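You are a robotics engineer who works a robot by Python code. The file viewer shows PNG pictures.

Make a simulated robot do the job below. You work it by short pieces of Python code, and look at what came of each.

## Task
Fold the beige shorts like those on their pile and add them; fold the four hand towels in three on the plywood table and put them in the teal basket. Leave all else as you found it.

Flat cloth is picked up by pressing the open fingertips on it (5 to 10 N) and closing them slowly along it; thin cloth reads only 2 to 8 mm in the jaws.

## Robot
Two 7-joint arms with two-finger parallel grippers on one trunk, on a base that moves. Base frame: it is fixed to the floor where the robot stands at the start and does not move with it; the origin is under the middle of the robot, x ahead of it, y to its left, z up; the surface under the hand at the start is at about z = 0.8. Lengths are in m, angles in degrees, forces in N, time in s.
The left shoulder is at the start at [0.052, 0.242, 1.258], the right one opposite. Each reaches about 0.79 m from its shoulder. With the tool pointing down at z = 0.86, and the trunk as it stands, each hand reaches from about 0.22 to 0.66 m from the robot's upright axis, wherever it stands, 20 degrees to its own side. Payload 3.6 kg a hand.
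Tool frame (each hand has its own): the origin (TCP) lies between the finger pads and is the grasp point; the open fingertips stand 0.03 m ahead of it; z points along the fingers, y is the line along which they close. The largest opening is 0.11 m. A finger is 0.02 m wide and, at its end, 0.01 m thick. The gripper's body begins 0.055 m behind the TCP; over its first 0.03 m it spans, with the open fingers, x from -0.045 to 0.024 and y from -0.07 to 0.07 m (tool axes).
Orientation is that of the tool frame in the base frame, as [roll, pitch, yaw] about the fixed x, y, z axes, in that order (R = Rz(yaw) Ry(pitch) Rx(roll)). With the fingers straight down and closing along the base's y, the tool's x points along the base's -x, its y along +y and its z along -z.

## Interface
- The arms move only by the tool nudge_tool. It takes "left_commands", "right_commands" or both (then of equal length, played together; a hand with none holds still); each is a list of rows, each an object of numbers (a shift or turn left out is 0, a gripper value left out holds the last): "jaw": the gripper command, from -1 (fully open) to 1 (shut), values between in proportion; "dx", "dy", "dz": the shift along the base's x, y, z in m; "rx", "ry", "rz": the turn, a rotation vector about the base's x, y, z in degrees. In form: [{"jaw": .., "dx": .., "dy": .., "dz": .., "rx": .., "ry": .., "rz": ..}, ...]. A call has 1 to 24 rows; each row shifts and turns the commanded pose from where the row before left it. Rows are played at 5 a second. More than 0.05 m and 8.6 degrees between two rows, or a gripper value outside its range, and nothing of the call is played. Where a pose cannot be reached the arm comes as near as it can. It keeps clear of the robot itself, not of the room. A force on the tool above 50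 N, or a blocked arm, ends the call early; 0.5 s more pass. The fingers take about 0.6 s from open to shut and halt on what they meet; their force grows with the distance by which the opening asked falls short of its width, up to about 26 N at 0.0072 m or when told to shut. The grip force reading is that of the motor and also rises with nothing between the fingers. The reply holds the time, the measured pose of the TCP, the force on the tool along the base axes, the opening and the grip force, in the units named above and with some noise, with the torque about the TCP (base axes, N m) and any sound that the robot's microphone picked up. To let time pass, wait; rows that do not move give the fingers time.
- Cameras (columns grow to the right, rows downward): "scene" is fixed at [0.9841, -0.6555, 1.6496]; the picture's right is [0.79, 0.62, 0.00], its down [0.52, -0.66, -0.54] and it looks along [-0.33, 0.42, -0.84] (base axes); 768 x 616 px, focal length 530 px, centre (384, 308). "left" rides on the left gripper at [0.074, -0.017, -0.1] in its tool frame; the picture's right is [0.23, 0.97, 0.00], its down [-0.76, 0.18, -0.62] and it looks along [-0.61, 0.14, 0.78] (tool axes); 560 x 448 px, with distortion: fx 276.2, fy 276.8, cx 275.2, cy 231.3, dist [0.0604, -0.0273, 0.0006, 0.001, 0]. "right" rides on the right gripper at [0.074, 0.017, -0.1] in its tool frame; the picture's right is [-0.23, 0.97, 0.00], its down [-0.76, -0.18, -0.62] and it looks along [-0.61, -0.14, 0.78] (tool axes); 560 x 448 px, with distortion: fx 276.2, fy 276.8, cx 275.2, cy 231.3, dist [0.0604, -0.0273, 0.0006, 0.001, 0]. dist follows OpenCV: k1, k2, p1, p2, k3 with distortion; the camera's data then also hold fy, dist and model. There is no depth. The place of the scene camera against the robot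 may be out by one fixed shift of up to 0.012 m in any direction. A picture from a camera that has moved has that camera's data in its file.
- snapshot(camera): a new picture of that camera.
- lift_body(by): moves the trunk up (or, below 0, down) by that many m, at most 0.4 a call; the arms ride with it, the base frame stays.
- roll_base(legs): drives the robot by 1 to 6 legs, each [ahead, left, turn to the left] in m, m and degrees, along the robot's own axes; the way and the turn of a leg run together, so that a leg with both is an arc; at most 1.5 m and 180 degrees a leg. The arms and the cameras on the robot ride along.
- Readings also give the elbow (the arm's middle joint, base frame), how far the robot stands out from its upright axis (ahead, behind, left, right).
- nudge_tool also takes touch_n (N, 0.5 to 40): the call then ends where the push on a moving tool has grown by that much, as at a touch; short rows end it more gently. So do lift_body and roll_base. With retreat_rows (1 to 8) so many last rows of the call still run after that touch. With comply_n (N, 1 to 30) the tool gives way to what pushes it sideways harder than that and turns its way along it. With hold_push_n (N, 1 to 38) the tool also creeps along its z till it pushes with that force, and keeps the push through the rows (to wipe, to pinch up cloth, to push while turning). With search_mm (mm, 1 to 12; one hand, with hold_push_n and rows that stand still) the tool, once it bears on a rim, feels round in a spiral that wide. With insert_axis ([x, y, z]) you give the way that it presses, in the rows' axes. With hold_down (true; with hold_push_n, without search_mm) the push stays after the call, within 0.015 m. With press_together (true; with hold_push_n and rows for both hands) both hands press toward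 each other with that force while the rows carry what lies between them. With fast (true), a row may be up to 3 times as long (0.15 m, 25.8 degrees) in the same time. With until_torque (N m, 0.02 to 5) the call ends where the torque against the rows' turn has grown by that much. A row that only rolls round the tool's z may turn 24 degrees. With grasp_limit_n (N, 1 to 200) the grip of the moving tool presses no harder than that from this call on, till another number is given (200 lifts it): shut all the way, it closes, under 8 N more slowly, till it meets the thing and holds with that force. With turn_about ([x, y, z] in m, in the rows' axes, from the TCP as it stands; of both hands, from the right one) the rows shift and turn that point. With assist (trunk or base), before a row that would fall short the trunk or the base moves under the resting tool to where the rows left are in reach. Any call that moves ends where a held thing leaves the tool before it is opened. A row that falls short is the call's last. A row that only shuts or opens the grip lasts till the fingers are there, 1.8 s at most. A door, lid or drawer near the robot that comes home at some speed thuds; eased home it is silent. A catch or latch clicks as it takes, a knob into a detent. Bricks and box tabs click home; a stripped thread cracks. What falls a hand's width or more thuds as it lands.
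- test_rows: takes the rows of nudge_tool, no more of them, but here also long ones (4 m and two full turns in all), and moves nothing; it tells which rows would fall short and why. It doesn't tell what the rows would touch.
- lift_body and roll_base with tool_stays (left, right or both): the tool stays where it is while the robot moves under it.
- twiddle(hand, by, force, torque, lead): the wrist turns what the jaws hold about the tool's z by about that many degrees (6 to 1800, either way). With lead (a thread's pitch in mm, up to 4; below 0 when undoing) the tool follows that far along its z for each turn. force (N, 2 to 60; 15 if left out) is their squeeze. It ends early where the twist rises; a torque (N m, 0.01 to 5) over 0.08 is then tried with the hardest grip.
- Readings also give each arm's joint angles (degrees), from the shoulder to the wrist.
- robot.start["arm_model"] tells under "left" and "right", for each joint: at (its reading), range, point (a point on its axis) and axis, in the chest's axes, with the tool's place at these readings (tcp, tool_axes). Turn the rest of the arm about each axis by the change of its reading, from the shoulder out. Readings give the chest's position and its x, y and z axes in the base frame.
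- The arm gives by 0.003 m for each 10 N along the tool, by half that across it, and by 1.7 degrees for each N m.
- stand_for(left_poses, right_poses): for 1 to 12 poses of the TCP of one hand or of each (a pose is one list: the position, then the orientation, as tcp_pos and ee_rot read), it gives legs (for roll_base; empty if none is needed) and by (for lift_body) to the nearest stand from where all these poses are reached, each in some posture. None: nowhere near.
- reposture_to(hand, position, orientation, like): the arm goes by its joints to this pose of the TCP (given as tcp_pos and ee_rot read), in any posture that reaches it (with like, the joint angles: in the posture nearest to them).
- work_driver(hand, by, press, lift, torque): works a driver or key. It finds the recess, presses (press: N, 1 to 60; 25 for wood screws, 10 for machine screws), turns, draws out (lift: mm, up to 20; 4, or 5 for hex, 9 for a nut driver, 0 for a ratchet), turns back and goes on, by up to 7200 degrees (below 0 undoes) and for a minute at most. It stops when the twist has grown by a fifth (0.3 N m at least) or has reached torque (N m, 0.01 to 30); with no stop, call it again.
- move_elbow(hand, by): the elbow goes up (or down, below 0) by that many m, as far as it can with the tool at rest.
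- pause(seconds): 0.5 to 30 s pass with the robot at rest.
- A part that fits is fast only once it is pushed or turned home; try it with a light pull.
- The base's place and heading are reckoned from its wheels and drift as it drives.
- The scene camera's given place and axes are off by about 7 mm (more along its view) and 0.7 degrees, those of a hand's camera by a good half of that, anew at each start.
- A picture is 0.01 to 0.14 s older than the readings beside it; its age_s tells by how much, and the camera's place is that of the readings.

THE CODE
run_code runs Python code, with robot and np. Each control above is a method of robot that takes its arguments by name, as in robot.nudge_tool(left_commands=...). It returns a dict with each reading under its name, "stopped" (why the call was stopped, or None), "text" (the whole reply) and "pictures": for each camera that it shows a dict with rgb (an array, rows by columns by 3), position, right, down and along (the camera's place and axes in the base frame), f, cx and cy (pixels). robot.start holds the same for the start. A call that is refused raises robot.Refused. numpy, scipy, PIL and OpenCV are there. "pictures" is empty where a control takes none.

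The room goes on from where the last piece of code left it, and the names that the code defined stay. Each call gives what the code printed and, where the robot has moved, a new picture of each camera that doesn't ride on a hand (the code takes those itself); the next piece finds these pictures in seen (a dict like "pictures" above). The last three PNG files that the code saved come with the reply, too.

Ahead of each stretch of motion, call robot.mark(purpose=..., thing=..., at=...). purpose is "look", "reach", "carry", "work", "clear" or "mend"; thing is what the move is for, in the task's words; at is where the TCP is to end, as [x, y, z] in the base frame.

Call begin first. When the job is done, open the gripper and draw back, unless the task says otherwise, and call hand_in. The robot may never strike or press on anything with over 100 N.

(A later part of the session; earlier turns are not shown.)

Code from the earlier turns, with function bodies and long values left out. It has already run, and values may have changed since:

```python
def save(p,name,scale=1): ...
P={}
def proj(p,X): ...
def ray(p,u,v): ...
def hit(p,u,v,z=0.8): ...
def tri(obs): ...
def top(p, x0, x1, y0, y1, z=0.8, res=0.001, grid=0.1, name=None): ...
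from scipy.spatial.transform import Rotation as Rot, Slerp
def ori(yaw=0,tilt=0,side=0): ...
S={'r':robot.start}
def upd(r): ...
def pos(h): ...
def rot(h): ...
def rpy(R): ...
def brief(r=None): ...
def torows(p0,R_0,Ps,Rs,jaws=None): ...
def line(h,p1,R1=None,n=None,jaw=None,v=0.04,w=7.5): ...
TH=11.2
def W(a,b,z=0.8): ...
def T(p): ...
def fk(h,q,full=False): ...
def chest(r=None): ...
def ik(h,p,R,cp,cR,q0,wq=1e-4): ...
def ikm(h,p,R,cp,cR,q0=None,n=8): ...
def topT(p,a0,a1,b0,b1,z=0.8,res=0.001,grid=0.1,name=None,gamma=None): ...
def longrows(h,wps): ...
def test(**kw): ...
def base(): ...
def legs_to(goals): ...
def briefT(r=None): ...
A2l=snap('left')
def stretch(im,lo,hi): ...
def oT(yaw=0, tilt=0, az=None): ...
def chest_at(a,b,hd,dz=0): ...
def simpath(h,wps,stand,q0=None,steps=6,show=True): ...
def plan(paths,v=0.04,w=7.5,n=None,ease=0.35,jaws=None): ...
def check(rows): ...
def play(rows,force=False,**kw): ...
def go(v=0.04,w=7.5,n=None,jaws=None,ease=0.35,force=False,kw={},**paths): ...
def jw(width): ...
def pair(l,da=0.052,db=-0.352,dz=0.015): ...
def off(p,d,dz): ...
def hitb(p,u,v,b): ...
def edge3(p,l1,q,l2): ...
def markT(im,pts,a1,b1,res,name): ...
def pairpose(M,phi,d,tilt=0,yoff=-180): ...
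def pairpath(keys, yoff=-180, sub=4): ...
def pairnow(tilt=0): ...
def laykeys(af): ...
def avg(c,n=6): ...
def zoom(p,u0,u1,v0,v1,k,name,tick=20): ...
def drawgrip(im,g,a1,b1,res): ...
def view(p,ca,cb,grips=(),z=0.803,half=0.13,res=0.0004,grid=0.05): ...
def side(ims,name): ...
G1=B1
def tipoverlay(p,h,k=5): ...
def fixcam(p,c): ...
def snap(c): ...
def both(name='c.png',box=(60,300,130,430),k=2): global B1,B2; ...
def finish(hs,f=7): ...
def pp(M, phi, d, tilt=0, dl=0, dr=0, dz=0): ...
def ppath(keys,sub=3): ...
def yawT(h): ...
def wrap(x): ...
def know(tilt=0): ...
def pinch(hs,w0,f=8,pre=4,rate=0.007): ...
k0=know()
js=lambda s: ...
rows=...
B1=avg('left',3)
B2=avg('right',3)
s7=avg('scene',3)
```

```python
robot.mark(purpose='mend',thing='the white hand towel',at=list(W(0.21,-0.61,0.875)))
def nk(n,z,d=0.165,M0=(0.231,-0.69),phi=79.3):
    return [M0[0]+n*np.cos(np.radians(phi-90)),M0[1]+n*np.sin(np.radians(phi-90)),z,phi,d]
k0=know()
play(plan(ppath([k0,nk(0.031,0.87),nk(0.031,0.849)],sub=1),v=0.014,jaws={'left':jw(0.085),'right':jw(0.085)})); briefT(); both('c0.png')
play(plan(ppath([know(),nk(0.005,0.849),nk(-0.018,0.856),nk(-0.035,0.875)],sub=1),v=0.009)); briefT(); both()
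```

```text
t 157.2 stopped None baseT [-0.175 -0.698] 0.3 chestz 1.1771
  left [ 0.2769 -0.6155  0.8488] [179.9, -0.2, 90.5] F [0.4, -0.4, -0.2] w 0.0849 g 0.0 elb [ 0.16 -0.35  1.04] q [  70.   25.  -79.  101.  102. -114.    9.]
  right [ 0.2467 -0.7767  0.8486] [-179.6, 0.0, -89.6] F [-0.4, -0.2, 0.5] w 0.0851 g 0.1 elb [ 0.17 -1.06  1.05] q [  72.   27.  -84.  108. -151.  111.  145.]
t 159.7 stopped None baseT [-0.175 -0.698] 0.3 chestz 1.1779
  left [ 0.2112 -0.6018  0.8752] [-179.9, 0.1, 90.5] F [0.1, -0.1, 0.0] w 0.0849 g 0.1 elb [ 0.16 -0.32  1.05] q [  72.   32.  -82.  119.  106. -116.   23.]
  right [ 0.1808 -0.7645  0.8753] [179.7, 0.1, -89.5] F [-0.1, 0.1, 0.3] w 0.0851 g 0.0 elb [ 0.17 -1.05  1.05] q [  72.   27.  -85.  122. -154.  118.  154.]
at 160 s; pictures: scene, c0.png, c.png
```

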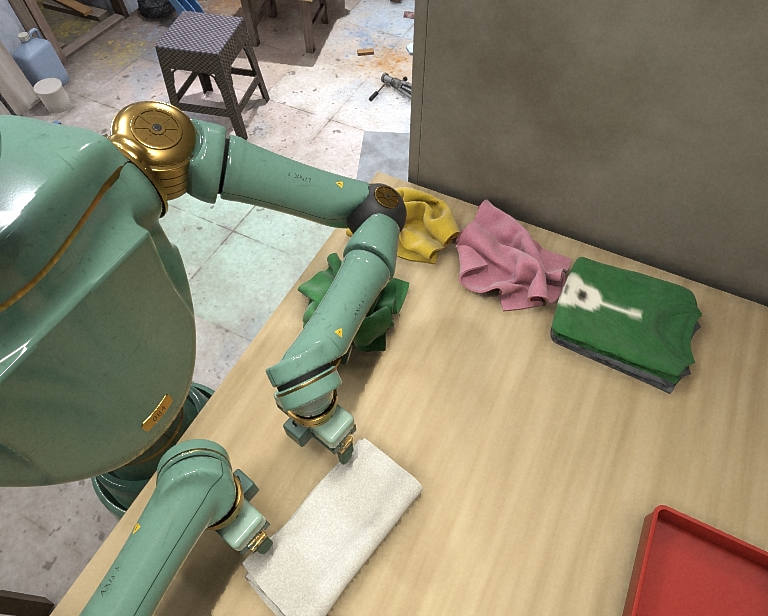

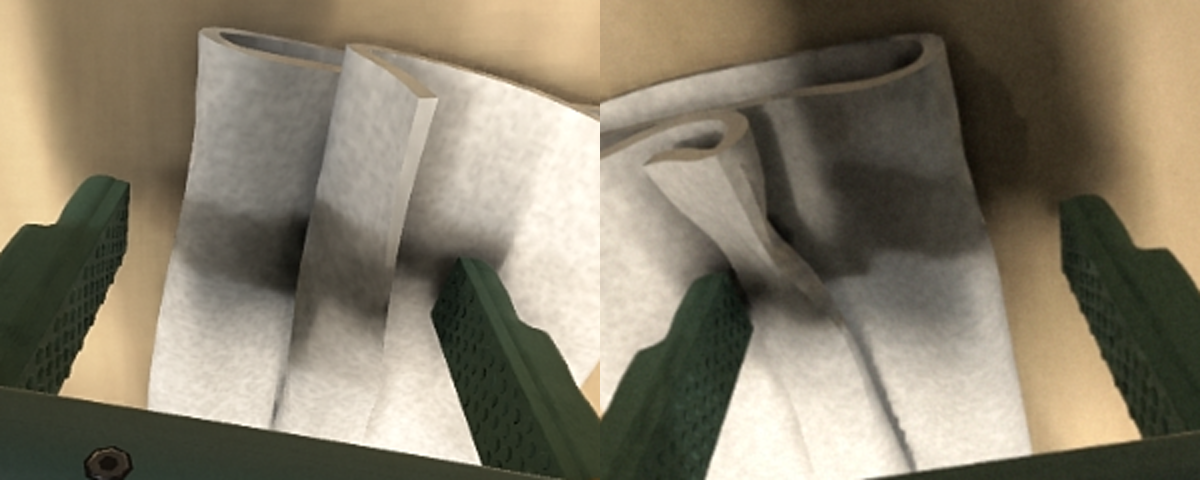

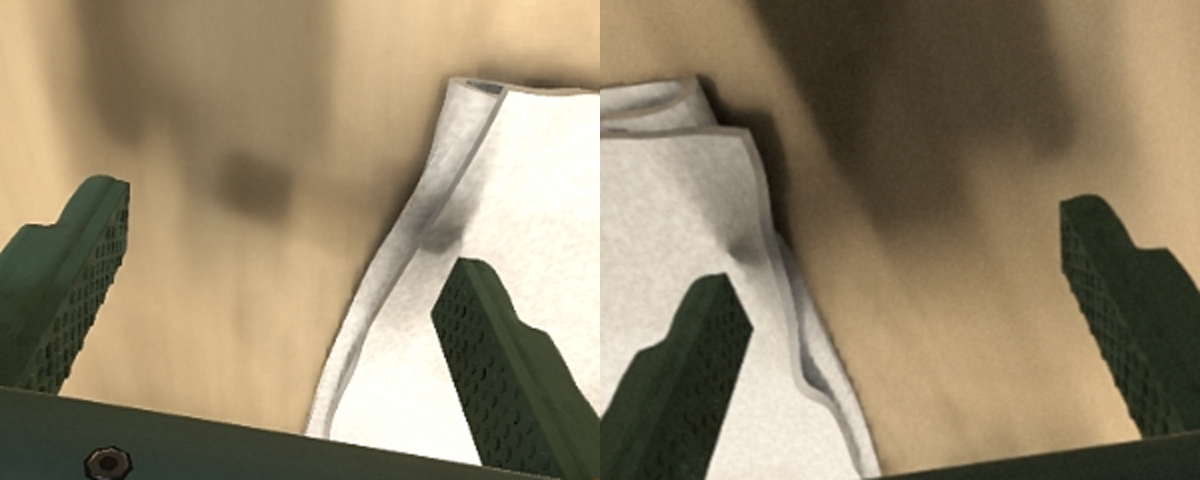

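```python
s7=snap('scene'); topT(s7,0.1,0.55,-0.95,-0.45,z=0.812,res=0.0007,grid=0.05,name='t2.png');
def ends(M,phi,d,z):
    return [M[0],M[1],z,phi,d,0,90,90]
Mw=np.array([0.231,-0.69])+0.064*np.array([0.983,-0.186])
robot.mark(purpose='reach',thing='the white hand towel',at=list(W(Mw[0]+0.017,Mw[1]+0.09,0.90)))
k0=know()
play(plan(ppath([k0,[0.25,-0.695,0.9,79.3,0.2,0,45,45],ends(Mw,79.3,0.185,0.90)],sub=2),v=0.03,jaws={'left':jw(0.06),'right':jw(0.06)})); briefT(); both(box=(0,320,0,560),k=1.3)
u=np.array([0.186,0.983])
side([view(B1,0.30,-0.63,[(*(Mw+0.0925*u),-10.7,0.06)],z=0.812,half=0.12,res=0.0004),view(B2,0.28,-0.78,[(*(Mw-0.0925*u),-10.7,0.06)],z=0.812,half=0.12,res=0.0004)],'t.png')
```

```text
t 163.2 stopped None baseT [-0.175 -0.698] 0.3 chestz 1.1773
  left [ 0.3115 -0.6122  0.9005] [179.9, -0.2, -179.3] F [-0.2, -0.5, 0.0] w 0.06 g 0.2 elb [ 0.19 -0.35  1.11] q [  86.   25.  -88.   96.  112. -107.   94.]
  right [ 0.2769 -0.7929  0.8991] [-179.8, 0.1, 0.6] F [-0.4, -0.1, 0.1] w 0.0602 g 0.2 elb [ 0.19 -1.07  1.13] q [  91.   29.  -96.  106. -130.   99.   59.]
at 163 s; pictures: scene, t2.png, c.png, t.png
```

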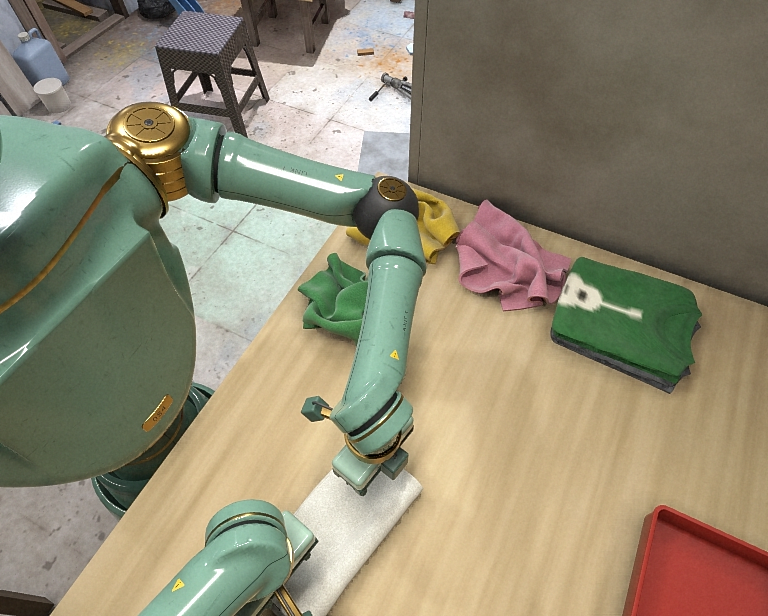

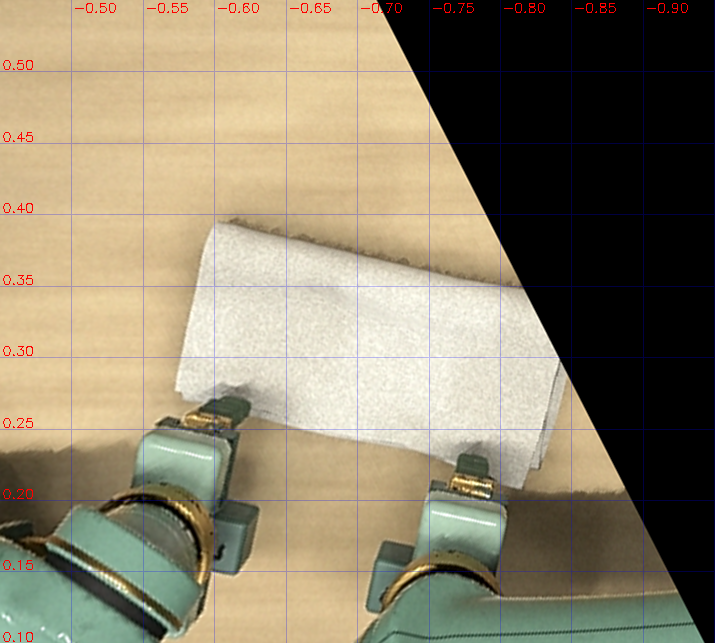

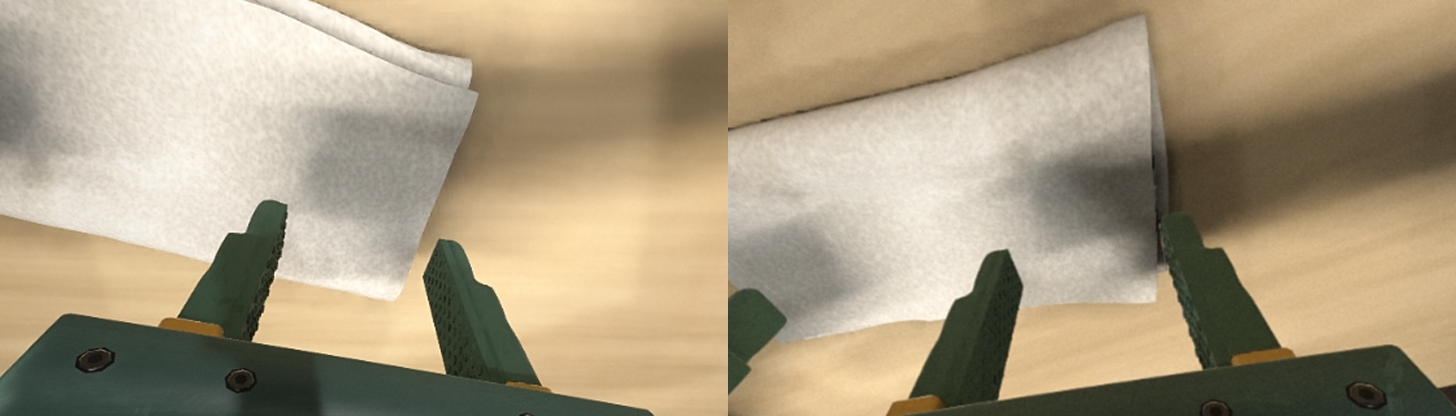

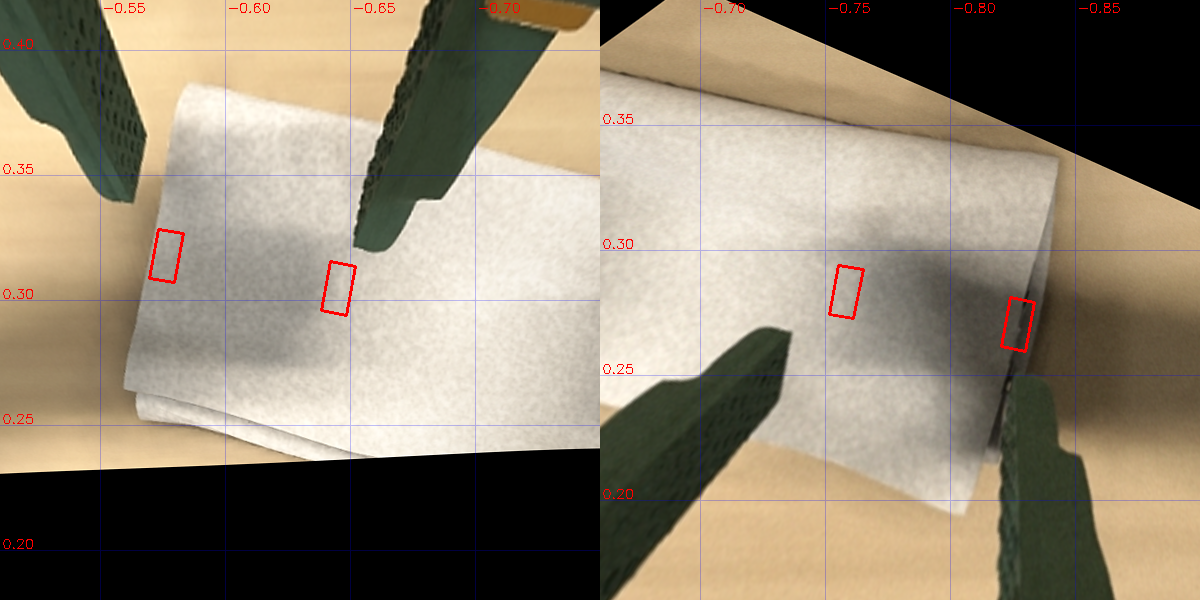

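```python
def pinch(hs,w0,f=8,pre=4,rate=0.007,wend=0.015):
    w=w0
    for it in range(4):
        n=int(np.ceil((w-wend)/rate)); js=list(np.linspace(jw(w),jw(wend),n+1)[1:]) if w>wend+0.004 else []
        rows=[{'dz':0}]*(pre if it==0 else 1)+[{'jaw':float(j)} for j in js]+[{'jaw':1.0}]
        r=upd(robot.nudge_tool(**{h+'_commands':rows for h in hs},hold_push_n=f))
        if not r['stopped']: return r
        print('STOP',r['stopped'])
        if 'left the tool' not in r['stopped']: return r
        w=min(r[h+'_width'] for h in hs)
    return r
Mg=Mw+0.003*u+0.002*np.array([0.983,-0.186])
play(plan(ppath([know(),ends(Mg,79.3,0.172,0.847)],sub=1),v=0.02))
robot.mark(purpose='work',thing='the white hand towel',at=list(W(*(Mg+0.086*u),0.838)))
pinch(['left','right'],0.06,f=9,pre=5); briefT(); both()
```

```text
t 168.0 stopped None baseT [-0.175 -0.698] 0.3 chestz 1.1768
  left [ 0.3109 -0.6176  0.84  ] [-179.0, 0.4, -179.8] F [0.5, -10.3, 8.2] w 0.0129 g 25.3 elb [ 0.18 -0.36  1.06] q [  77.   24.  -87.   92.  101. -101.   89.]
  right [ 0.2807 -0.7799  0.8395] [-179.1, -0.6, 0.8] F [-0.3, 11.2, 8.8] w 0.0131 g 26.6 elb [ 0.19 -1.05  1.1 ] q [  84.   26.  -98.  100. -134.   93.   60.]
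at 168 s; pictures: scene, c.png
```

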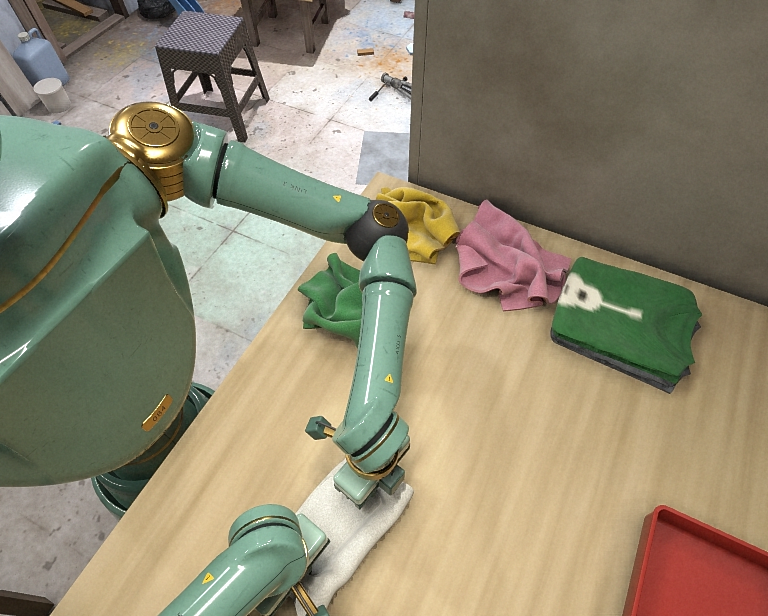

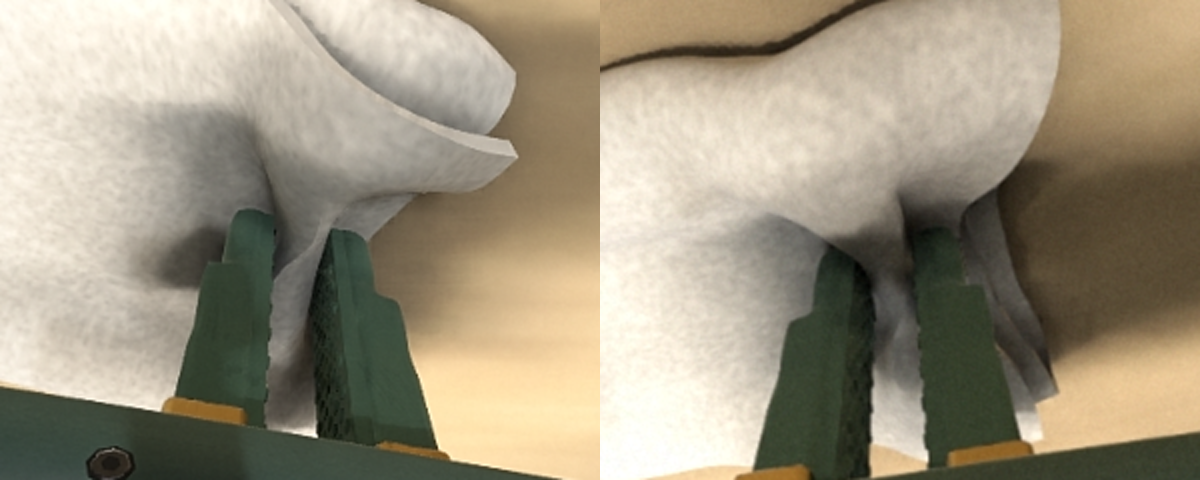

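```python
k0=know(); print(np.round(k0,3))
robot.mark(purpose='carry',thing='the white hand towel',at=list(W(0.31,-0.63,0.9)))
play(plan(ppath([k0,ends(k0[:2],79.3,0.147,0.846),ends(k0[:2],79.3,0.145,0.89)],sub=1),v=0.012)); briefT(); both(box=(0,320,0,560),k=1.3)
```

```text
[ 0.296 -0.699  0.84  79.46   0.165  0.    89.533 90.15   0.   ]
t 169.6 stopped None baseT [-0.175 -0.698] 0.3 chestz 1.1765
  left [ 0.3104 -0.6239  0.8849] [179.2, -0.2, -179.5] F [-0.3, -1.5, -0.1] w 0.0118 g 22.7 elb [ 0.19 -0.36  1.1 ] q [  84.   23.  -88.   95.  109. -107.   95.]
  right [ 0.2818 -0.7742  0.8852] [179.2, 0.6, 0.2] F [-0.1, 1.2, -0.1] w 0.0112 g 21.2 elb [ 0.2  -1.04  1.12] q [  90.   25.  -97.  102. -130.   99.   59.]
at 170 s; pictures: scene, c.png
```

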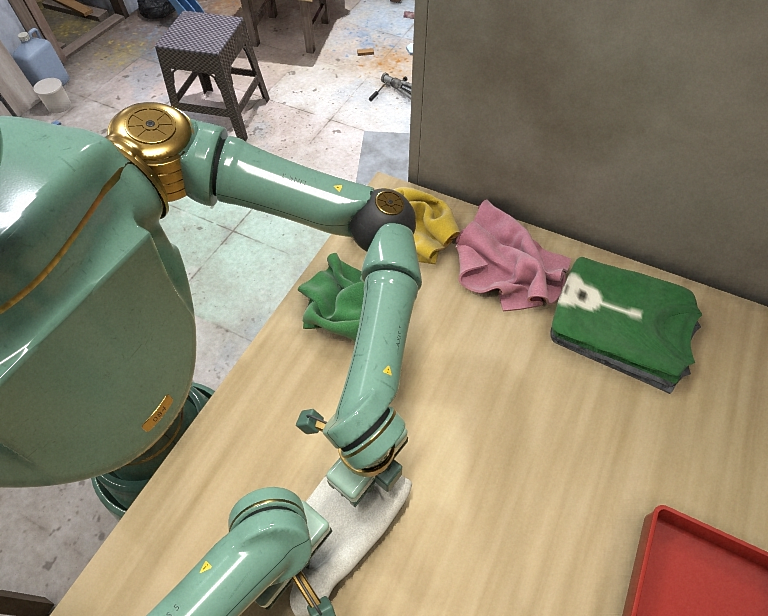

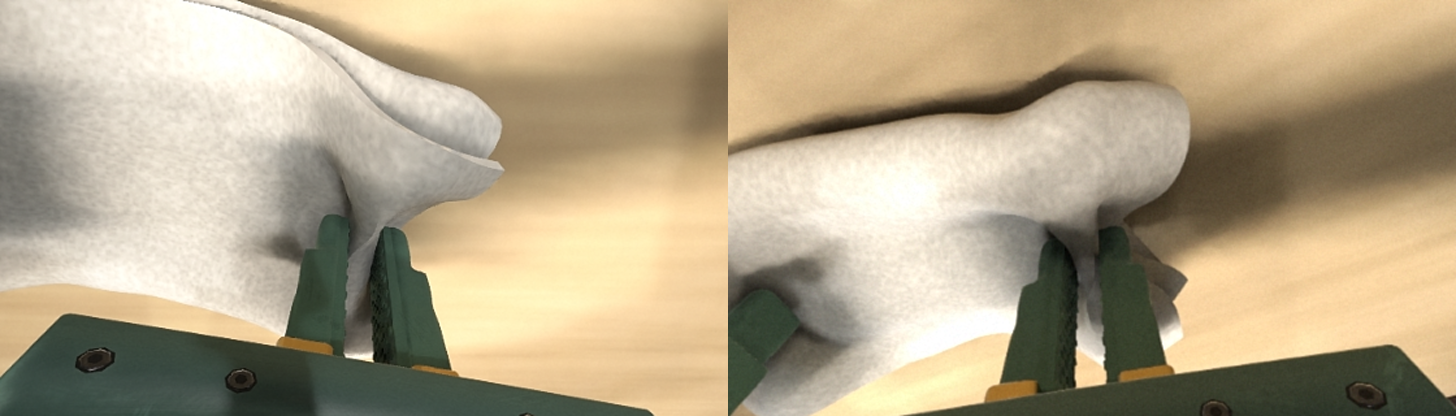

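```python
bb=base(); cp,cR=chest(); Rz=Rot.from_euler('z',bb[2],degrees=True).as_matrix()
C0=Rz.T@(cp-[bb[0],bb[1],0]); CR0=Rz.T@cR; print(C0)
def chest_at(a,b,hd,dz=0):
    Rz=Rot.from_euler('z',hd+TH,degrees=True).as_matrix()
    return W(a,b,0)+Rz@C0, Rz@CR0
stb=(-0.20,-0.87,-15)
simpath('left',[(W(0.2,-1.05,0.99),oT(-10)),(W(0.157,-1.135,0.98),oT(0)),(W(0.157,-1.135,0.84),oT(0))],stb)
simpath('right',[(W(0.19,-1.2,0.99),oT(-190)),(W(0.157,-1.285,0.98),oT(-180)),(W(0.157,-1.285,0.84),oT(-180))],stb);
```

```text
[ 0.0609669 -0.0017908  1.1765   ]
left [ 0.2  -1.05  0.99] err 0.000/0.000 [ 100.    1.  -90.   89.  126. -109.  128.] elb [ 0.24 -0.76  1.18] wr [ 0.2  -1.05  1.18]
left [ 0.16 -1.13  0.98] err 0.000/0.000 [ 100.  -17.  -92.   71.  126. -107.  136.] elb [ 0.19 -0.85  1.18] wr [ 0.16 -1.14  1.17]
left [ 0.16 -1.13  0.84] err 0.000/0.000 [ 83. -18. -99.  63. 107. -95. 127.] elb [ 0.17 -0.85  1.09] wr [ 0.16 -1.14  1.03]
right [ 0.19 -1.2   0.99] err 0.000/0.000 [ 105.   49.  -97.  112. -120.  105.   25.] elb [-0.02 -1.39  1.2 ] wr [ 0.19 -1.2   1.18]
right [ 0.16 -1.28  0.98] err 0.000/0.000 [ 106.   63.  -99.  114. -121.  104.    2.] elb [-0.1  -1.43  1.19] wr [ 0.16 -1.28  1.17]
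right [ 0.16 -1.28  0.84] err 0.000/0.000 [  83.   60.  -97.  107. -129.   87.    9.] elb [-0.08 -1.42  1.12] wr [ 0.16 -1.28  1.03]
at 170 s; pictures: none, as the robot has not moved
```

```python
robot.mark(purpose='carry',thing='the white hand towel',at=list(W(0.157,-1.135,0.84)))
k0=know(); dcar=0.148
play(plan(ppath([k0,ends((0.285,-0.75),85,dcar,0.965),ends((0.25,-0.90),105,dcar,0.985)],sub=2),v=0.03))
upd(robot.roll_base(legs=legs_to([(-0.20,-0.90,-15)]))); briefT(); both(box=(0,320,0,560),k=1.3)
side([view(B1,0.17,-1.15,z=0.872,half=0.25,res=0.0008),view(B2,0.17,-1.25,z=0.872,half=0.25,res=0.0008)],'t.png')
```

```text
t 174.9 stopped None baseT [-0.199 -0.901] -14.8 chestz 1.1764
  left [ 0.1569 -1.1297  0.985 ] [179.9, -0.2, -168.8] F [0.1, -0.2, -0.4] w 0.011 g 21.1 elb [ 0.21 -0.85  1.19] q [ 103.  -10.  -94.   81.  127. -105.  139.]
  right [ 0.1556 -1.2772  0.9851] [179.6, -0.1, 11.1] F [-0.2, 0.3, -0.1] w 0.011 g 20.7 elb [-0.08 -1.45  1.19] q [ 107.   60.  -99.  117. -121.  104.   10.]
at 175 s; pictures: scene, c.png, t.png
```

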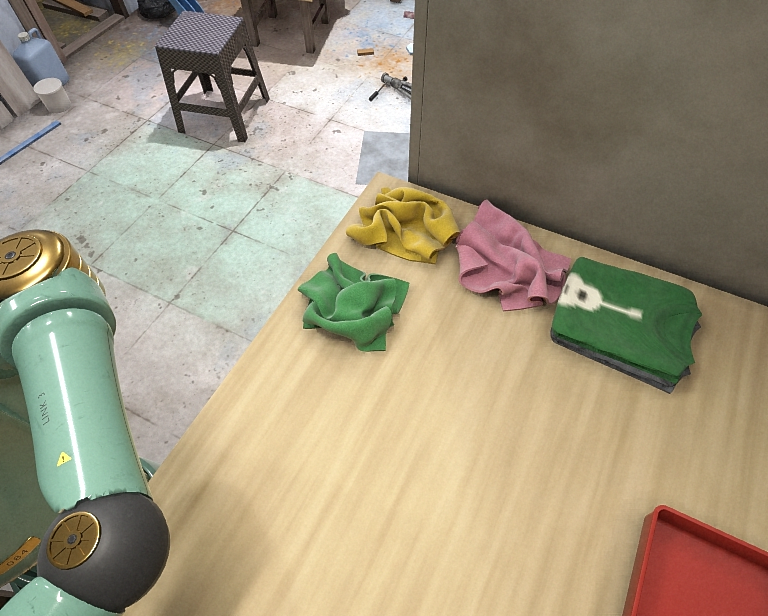

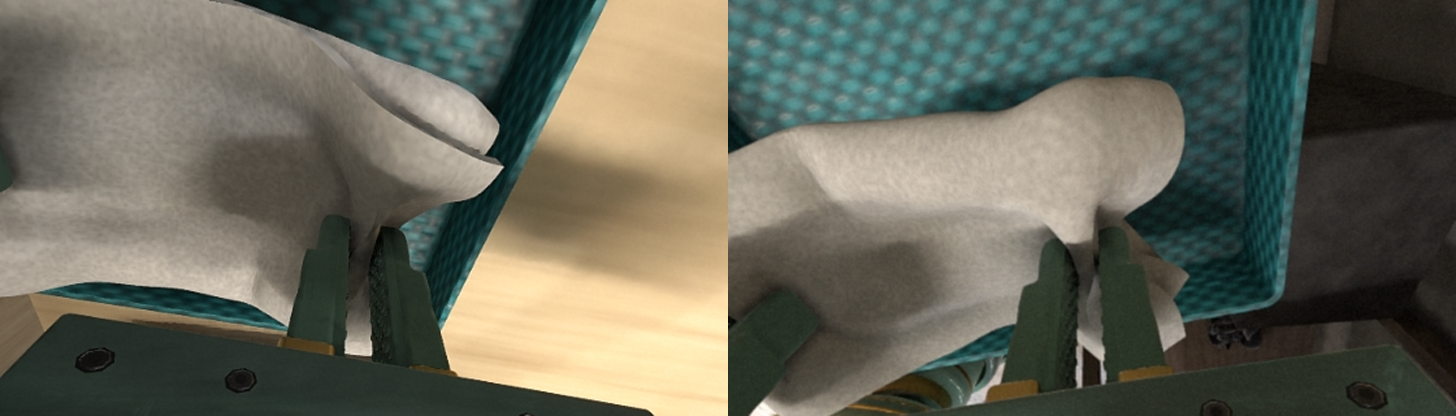

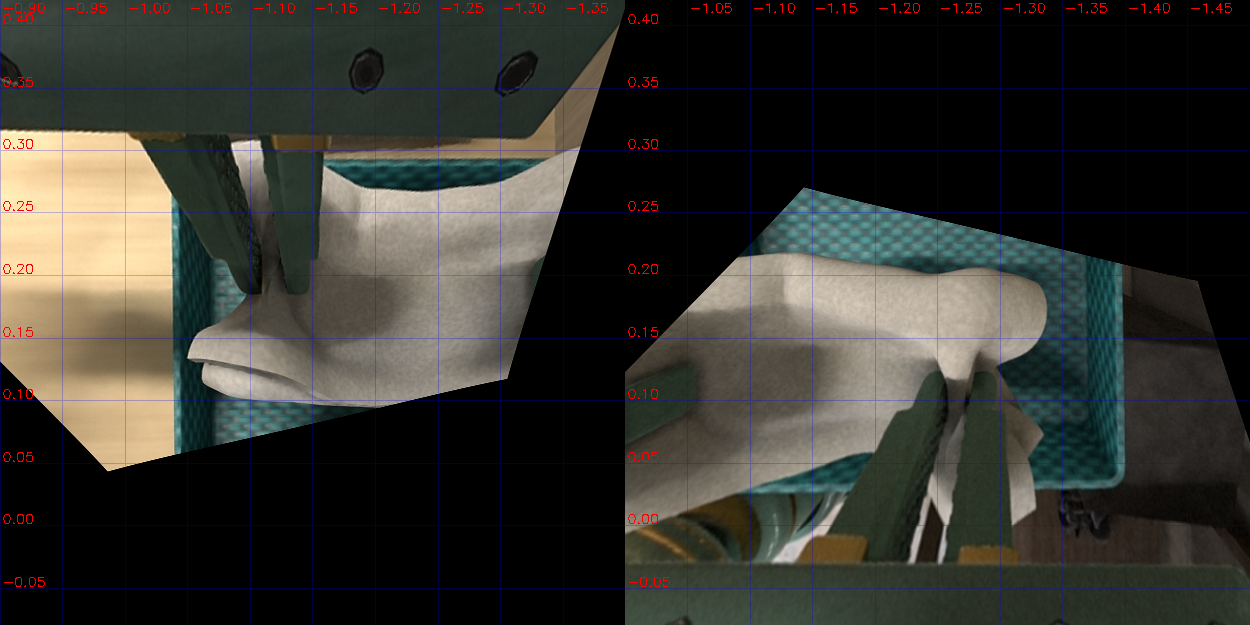

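```python
BC=(0.161,-1.218)
play(plan(ppath([know(),ends(BC,90,0.15,0.93),ends(BC,90,0.15,0.852)],sub=1),v=0.025)); briefT()
def unpinch(w1,f=3,pre=4,n=6,phi=90):
    w0=np.mean([S['r']['left_width'],S['r']['right_width']]); uu=(W(np.cos(np.radians(phi)),np.sin(np.radians(phi)),0)-W(0,0,0)); st=(w1-w0)/n
    rows={}
    for h,sg in (('left',1),('right',-1)):
        rows[h+'_commands']=[{'dz':0}]*pre+[dict(dx=float(sg*uu[0]*st/2),dy=float(sg*uu[1]*st/2),jaw=jw(w0+st*(i+1))) for i in range(n)]
    return upd(robot.nudge_tool(**rows,hold_push_n=f))
unpinch(0.052); briefT(); both()
```

```text
t 176.9 stopped None baseT [-0.198 -0.901] -14.8 chestz 1.1765
  left [ 0.1605 -1.1439  0.8523] [179.8, 0.3, -169.1] F [-0.4, -0.7, 0.5] w 0.011 g 21.0 elb [ 0.19 -0.86  1.11] q [  87.  -14. -102.   70.  109.  -94.  130.]
  right [ 0.1611 -1.2933  0.8515] [179.9, -0.3, 11.3] F [0.0, 0.0, 1.8] w 0.0108 g 20.6 elb [-0.07 -1.44  1.13] q [  89.   58. -102.  109. -128.   86.   14.]
t 179.4 stopped None baseT [-0.198 -0.901] -14.8 chestz 1.1764
  left [ 0.1607 -1.1231  0.8504] [179.9, 0.3, -168.7] F [-0.3, -0.7, 0.0] w 0.0522 g 0.1 elb [ 0.2  -0.84  1.11] q [  87.  -10. -102.   77.  108.  -93.  132.]
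  right [ 0.161  -1.3142  0.8504] [179.8, -0.1, 11.4] F [-0.4, 0.4, 0.6] w 0.0524 g 0.0 elb [-0.08 -1.45  1.14] q [  89.   60. -102.  107. -126.   85.   10.]
at 179 s; pictures: scene, c.png
```

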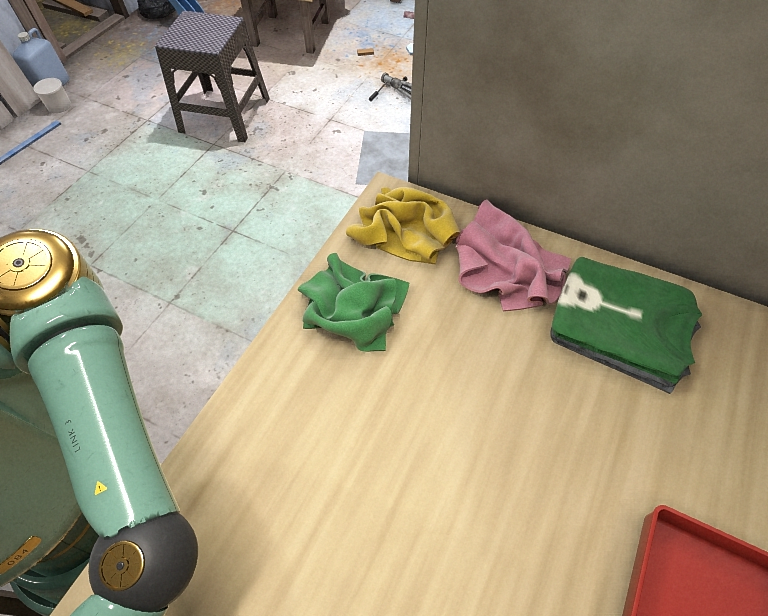

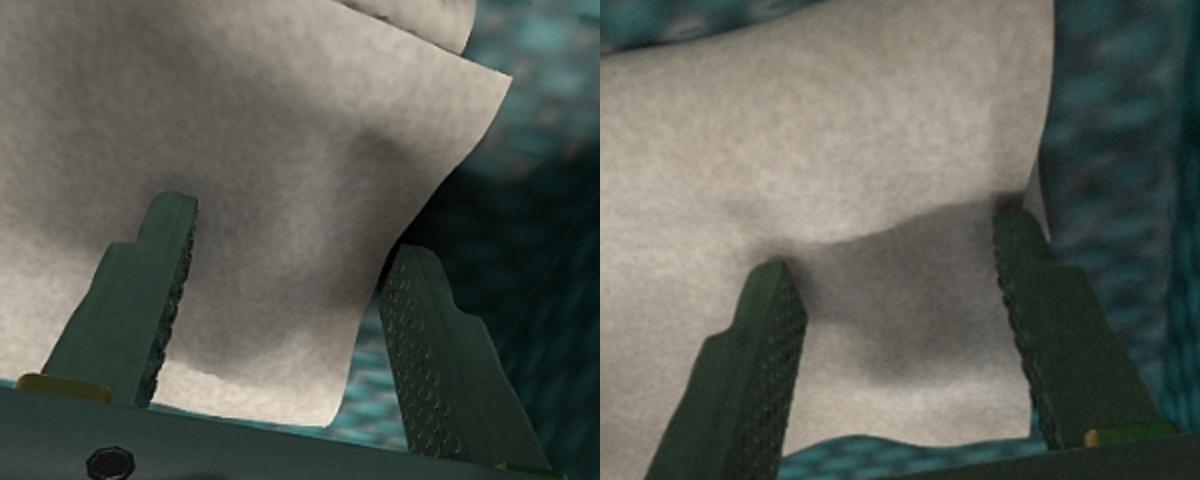

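```python
robot.mark(purpose='clear',thing='the white hand towel',at=list(W(0.17,-1.10,1.0)))
play(plan(ppath([know(),ends((0.161,-1.215),90,0.192,0.93),ends((0.17,-1.19),90,0.2,1.0)],sub=1),v=0.03)); briefT(); both(box=(0,320,0,560),k=1.3)
side([view(B1,0.17,-1.2,z=0.818,half=0.2,res=0.0006),view(B2,0.17,-1.23,z=0.818,half=0.2,res=0.0006)],'t.png')
```

```text
t 181.3 stopped None baseT [-0.198 -0.901] -14.8 chestz 1.1764
  left [ 0.1695 -1.0898  1.0002] [179.8, -0.2, -168.8] F [-0.1, -0.9, 0.0] w 0.0522 g 0.1 elb [ 0.23 -0.81  1.21] q [ 106.   -2.  -94.   90.  130. -103.  139.]
  right [ 0.1698 -1.2904  1.0006] [-179.7, 0.0, 11.2] F [-0.2, 0.1, 0.2] w 0.0524 g 0.1 elb [-0.08 -1.45  1.2 ] q [ 107.   59.  -96.  113. -120.  107.    4.]
at 181 s; pictures: scene, c.png, t.png
```

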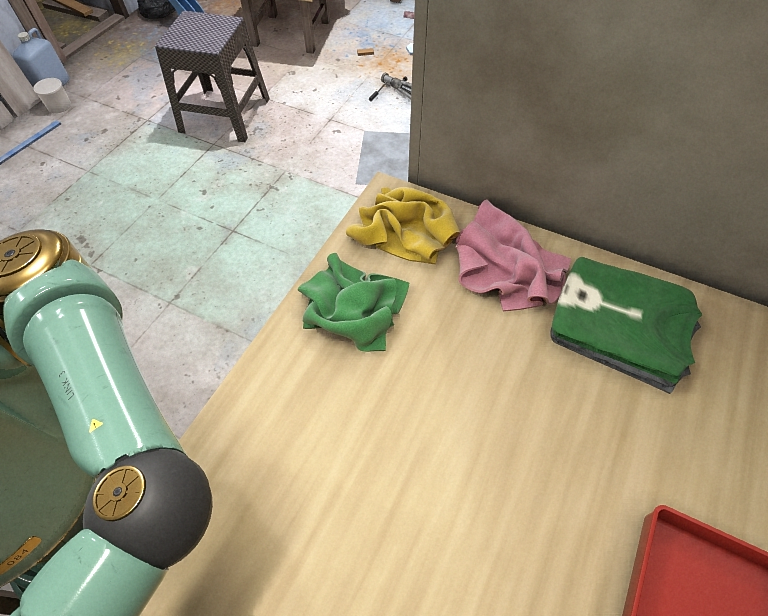

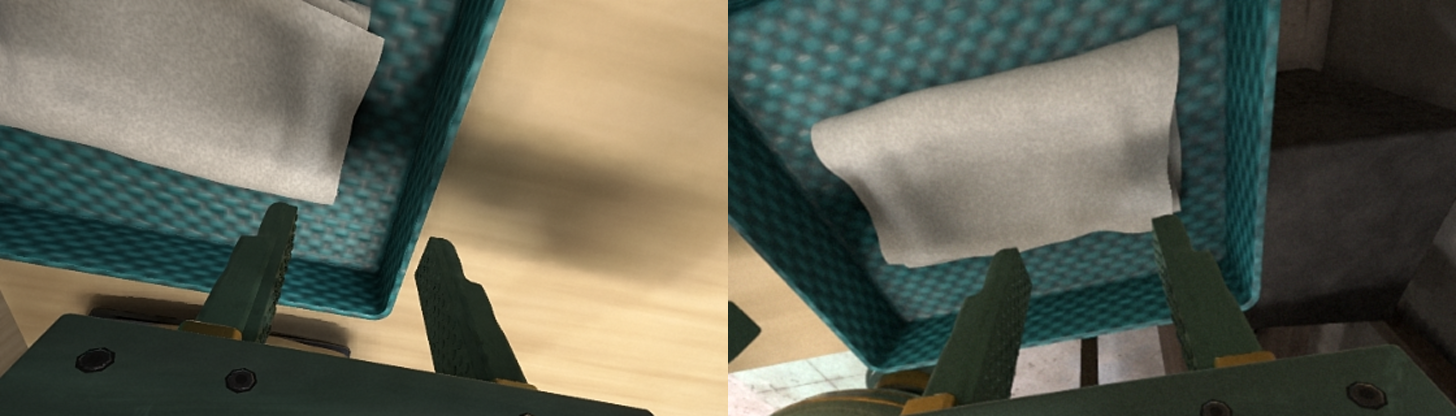

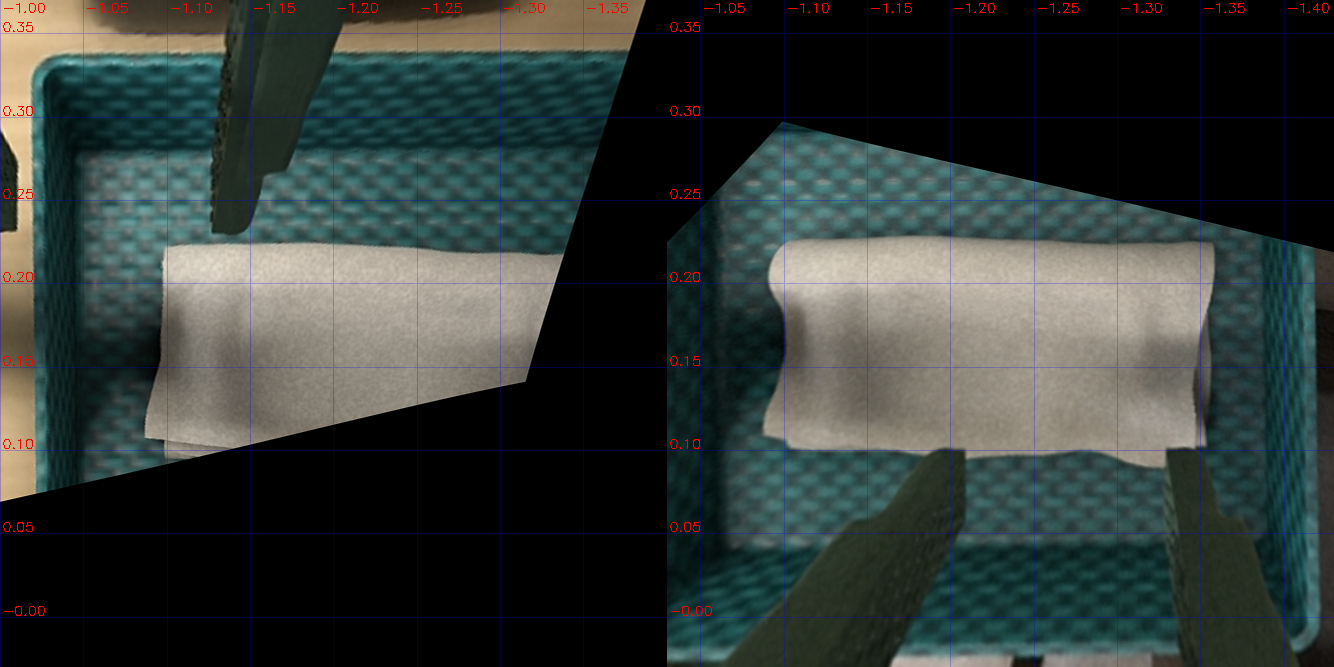

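```python
zoom(P['right'],155,325,180,320,7,'r.png')
zoom(A2l,410,560,25,225,6,'l.png')
zoom(G1,230,560,0,100,4,'c.png')
```

```text
at 181 s; pictures: r.png, l.png, c.png
```

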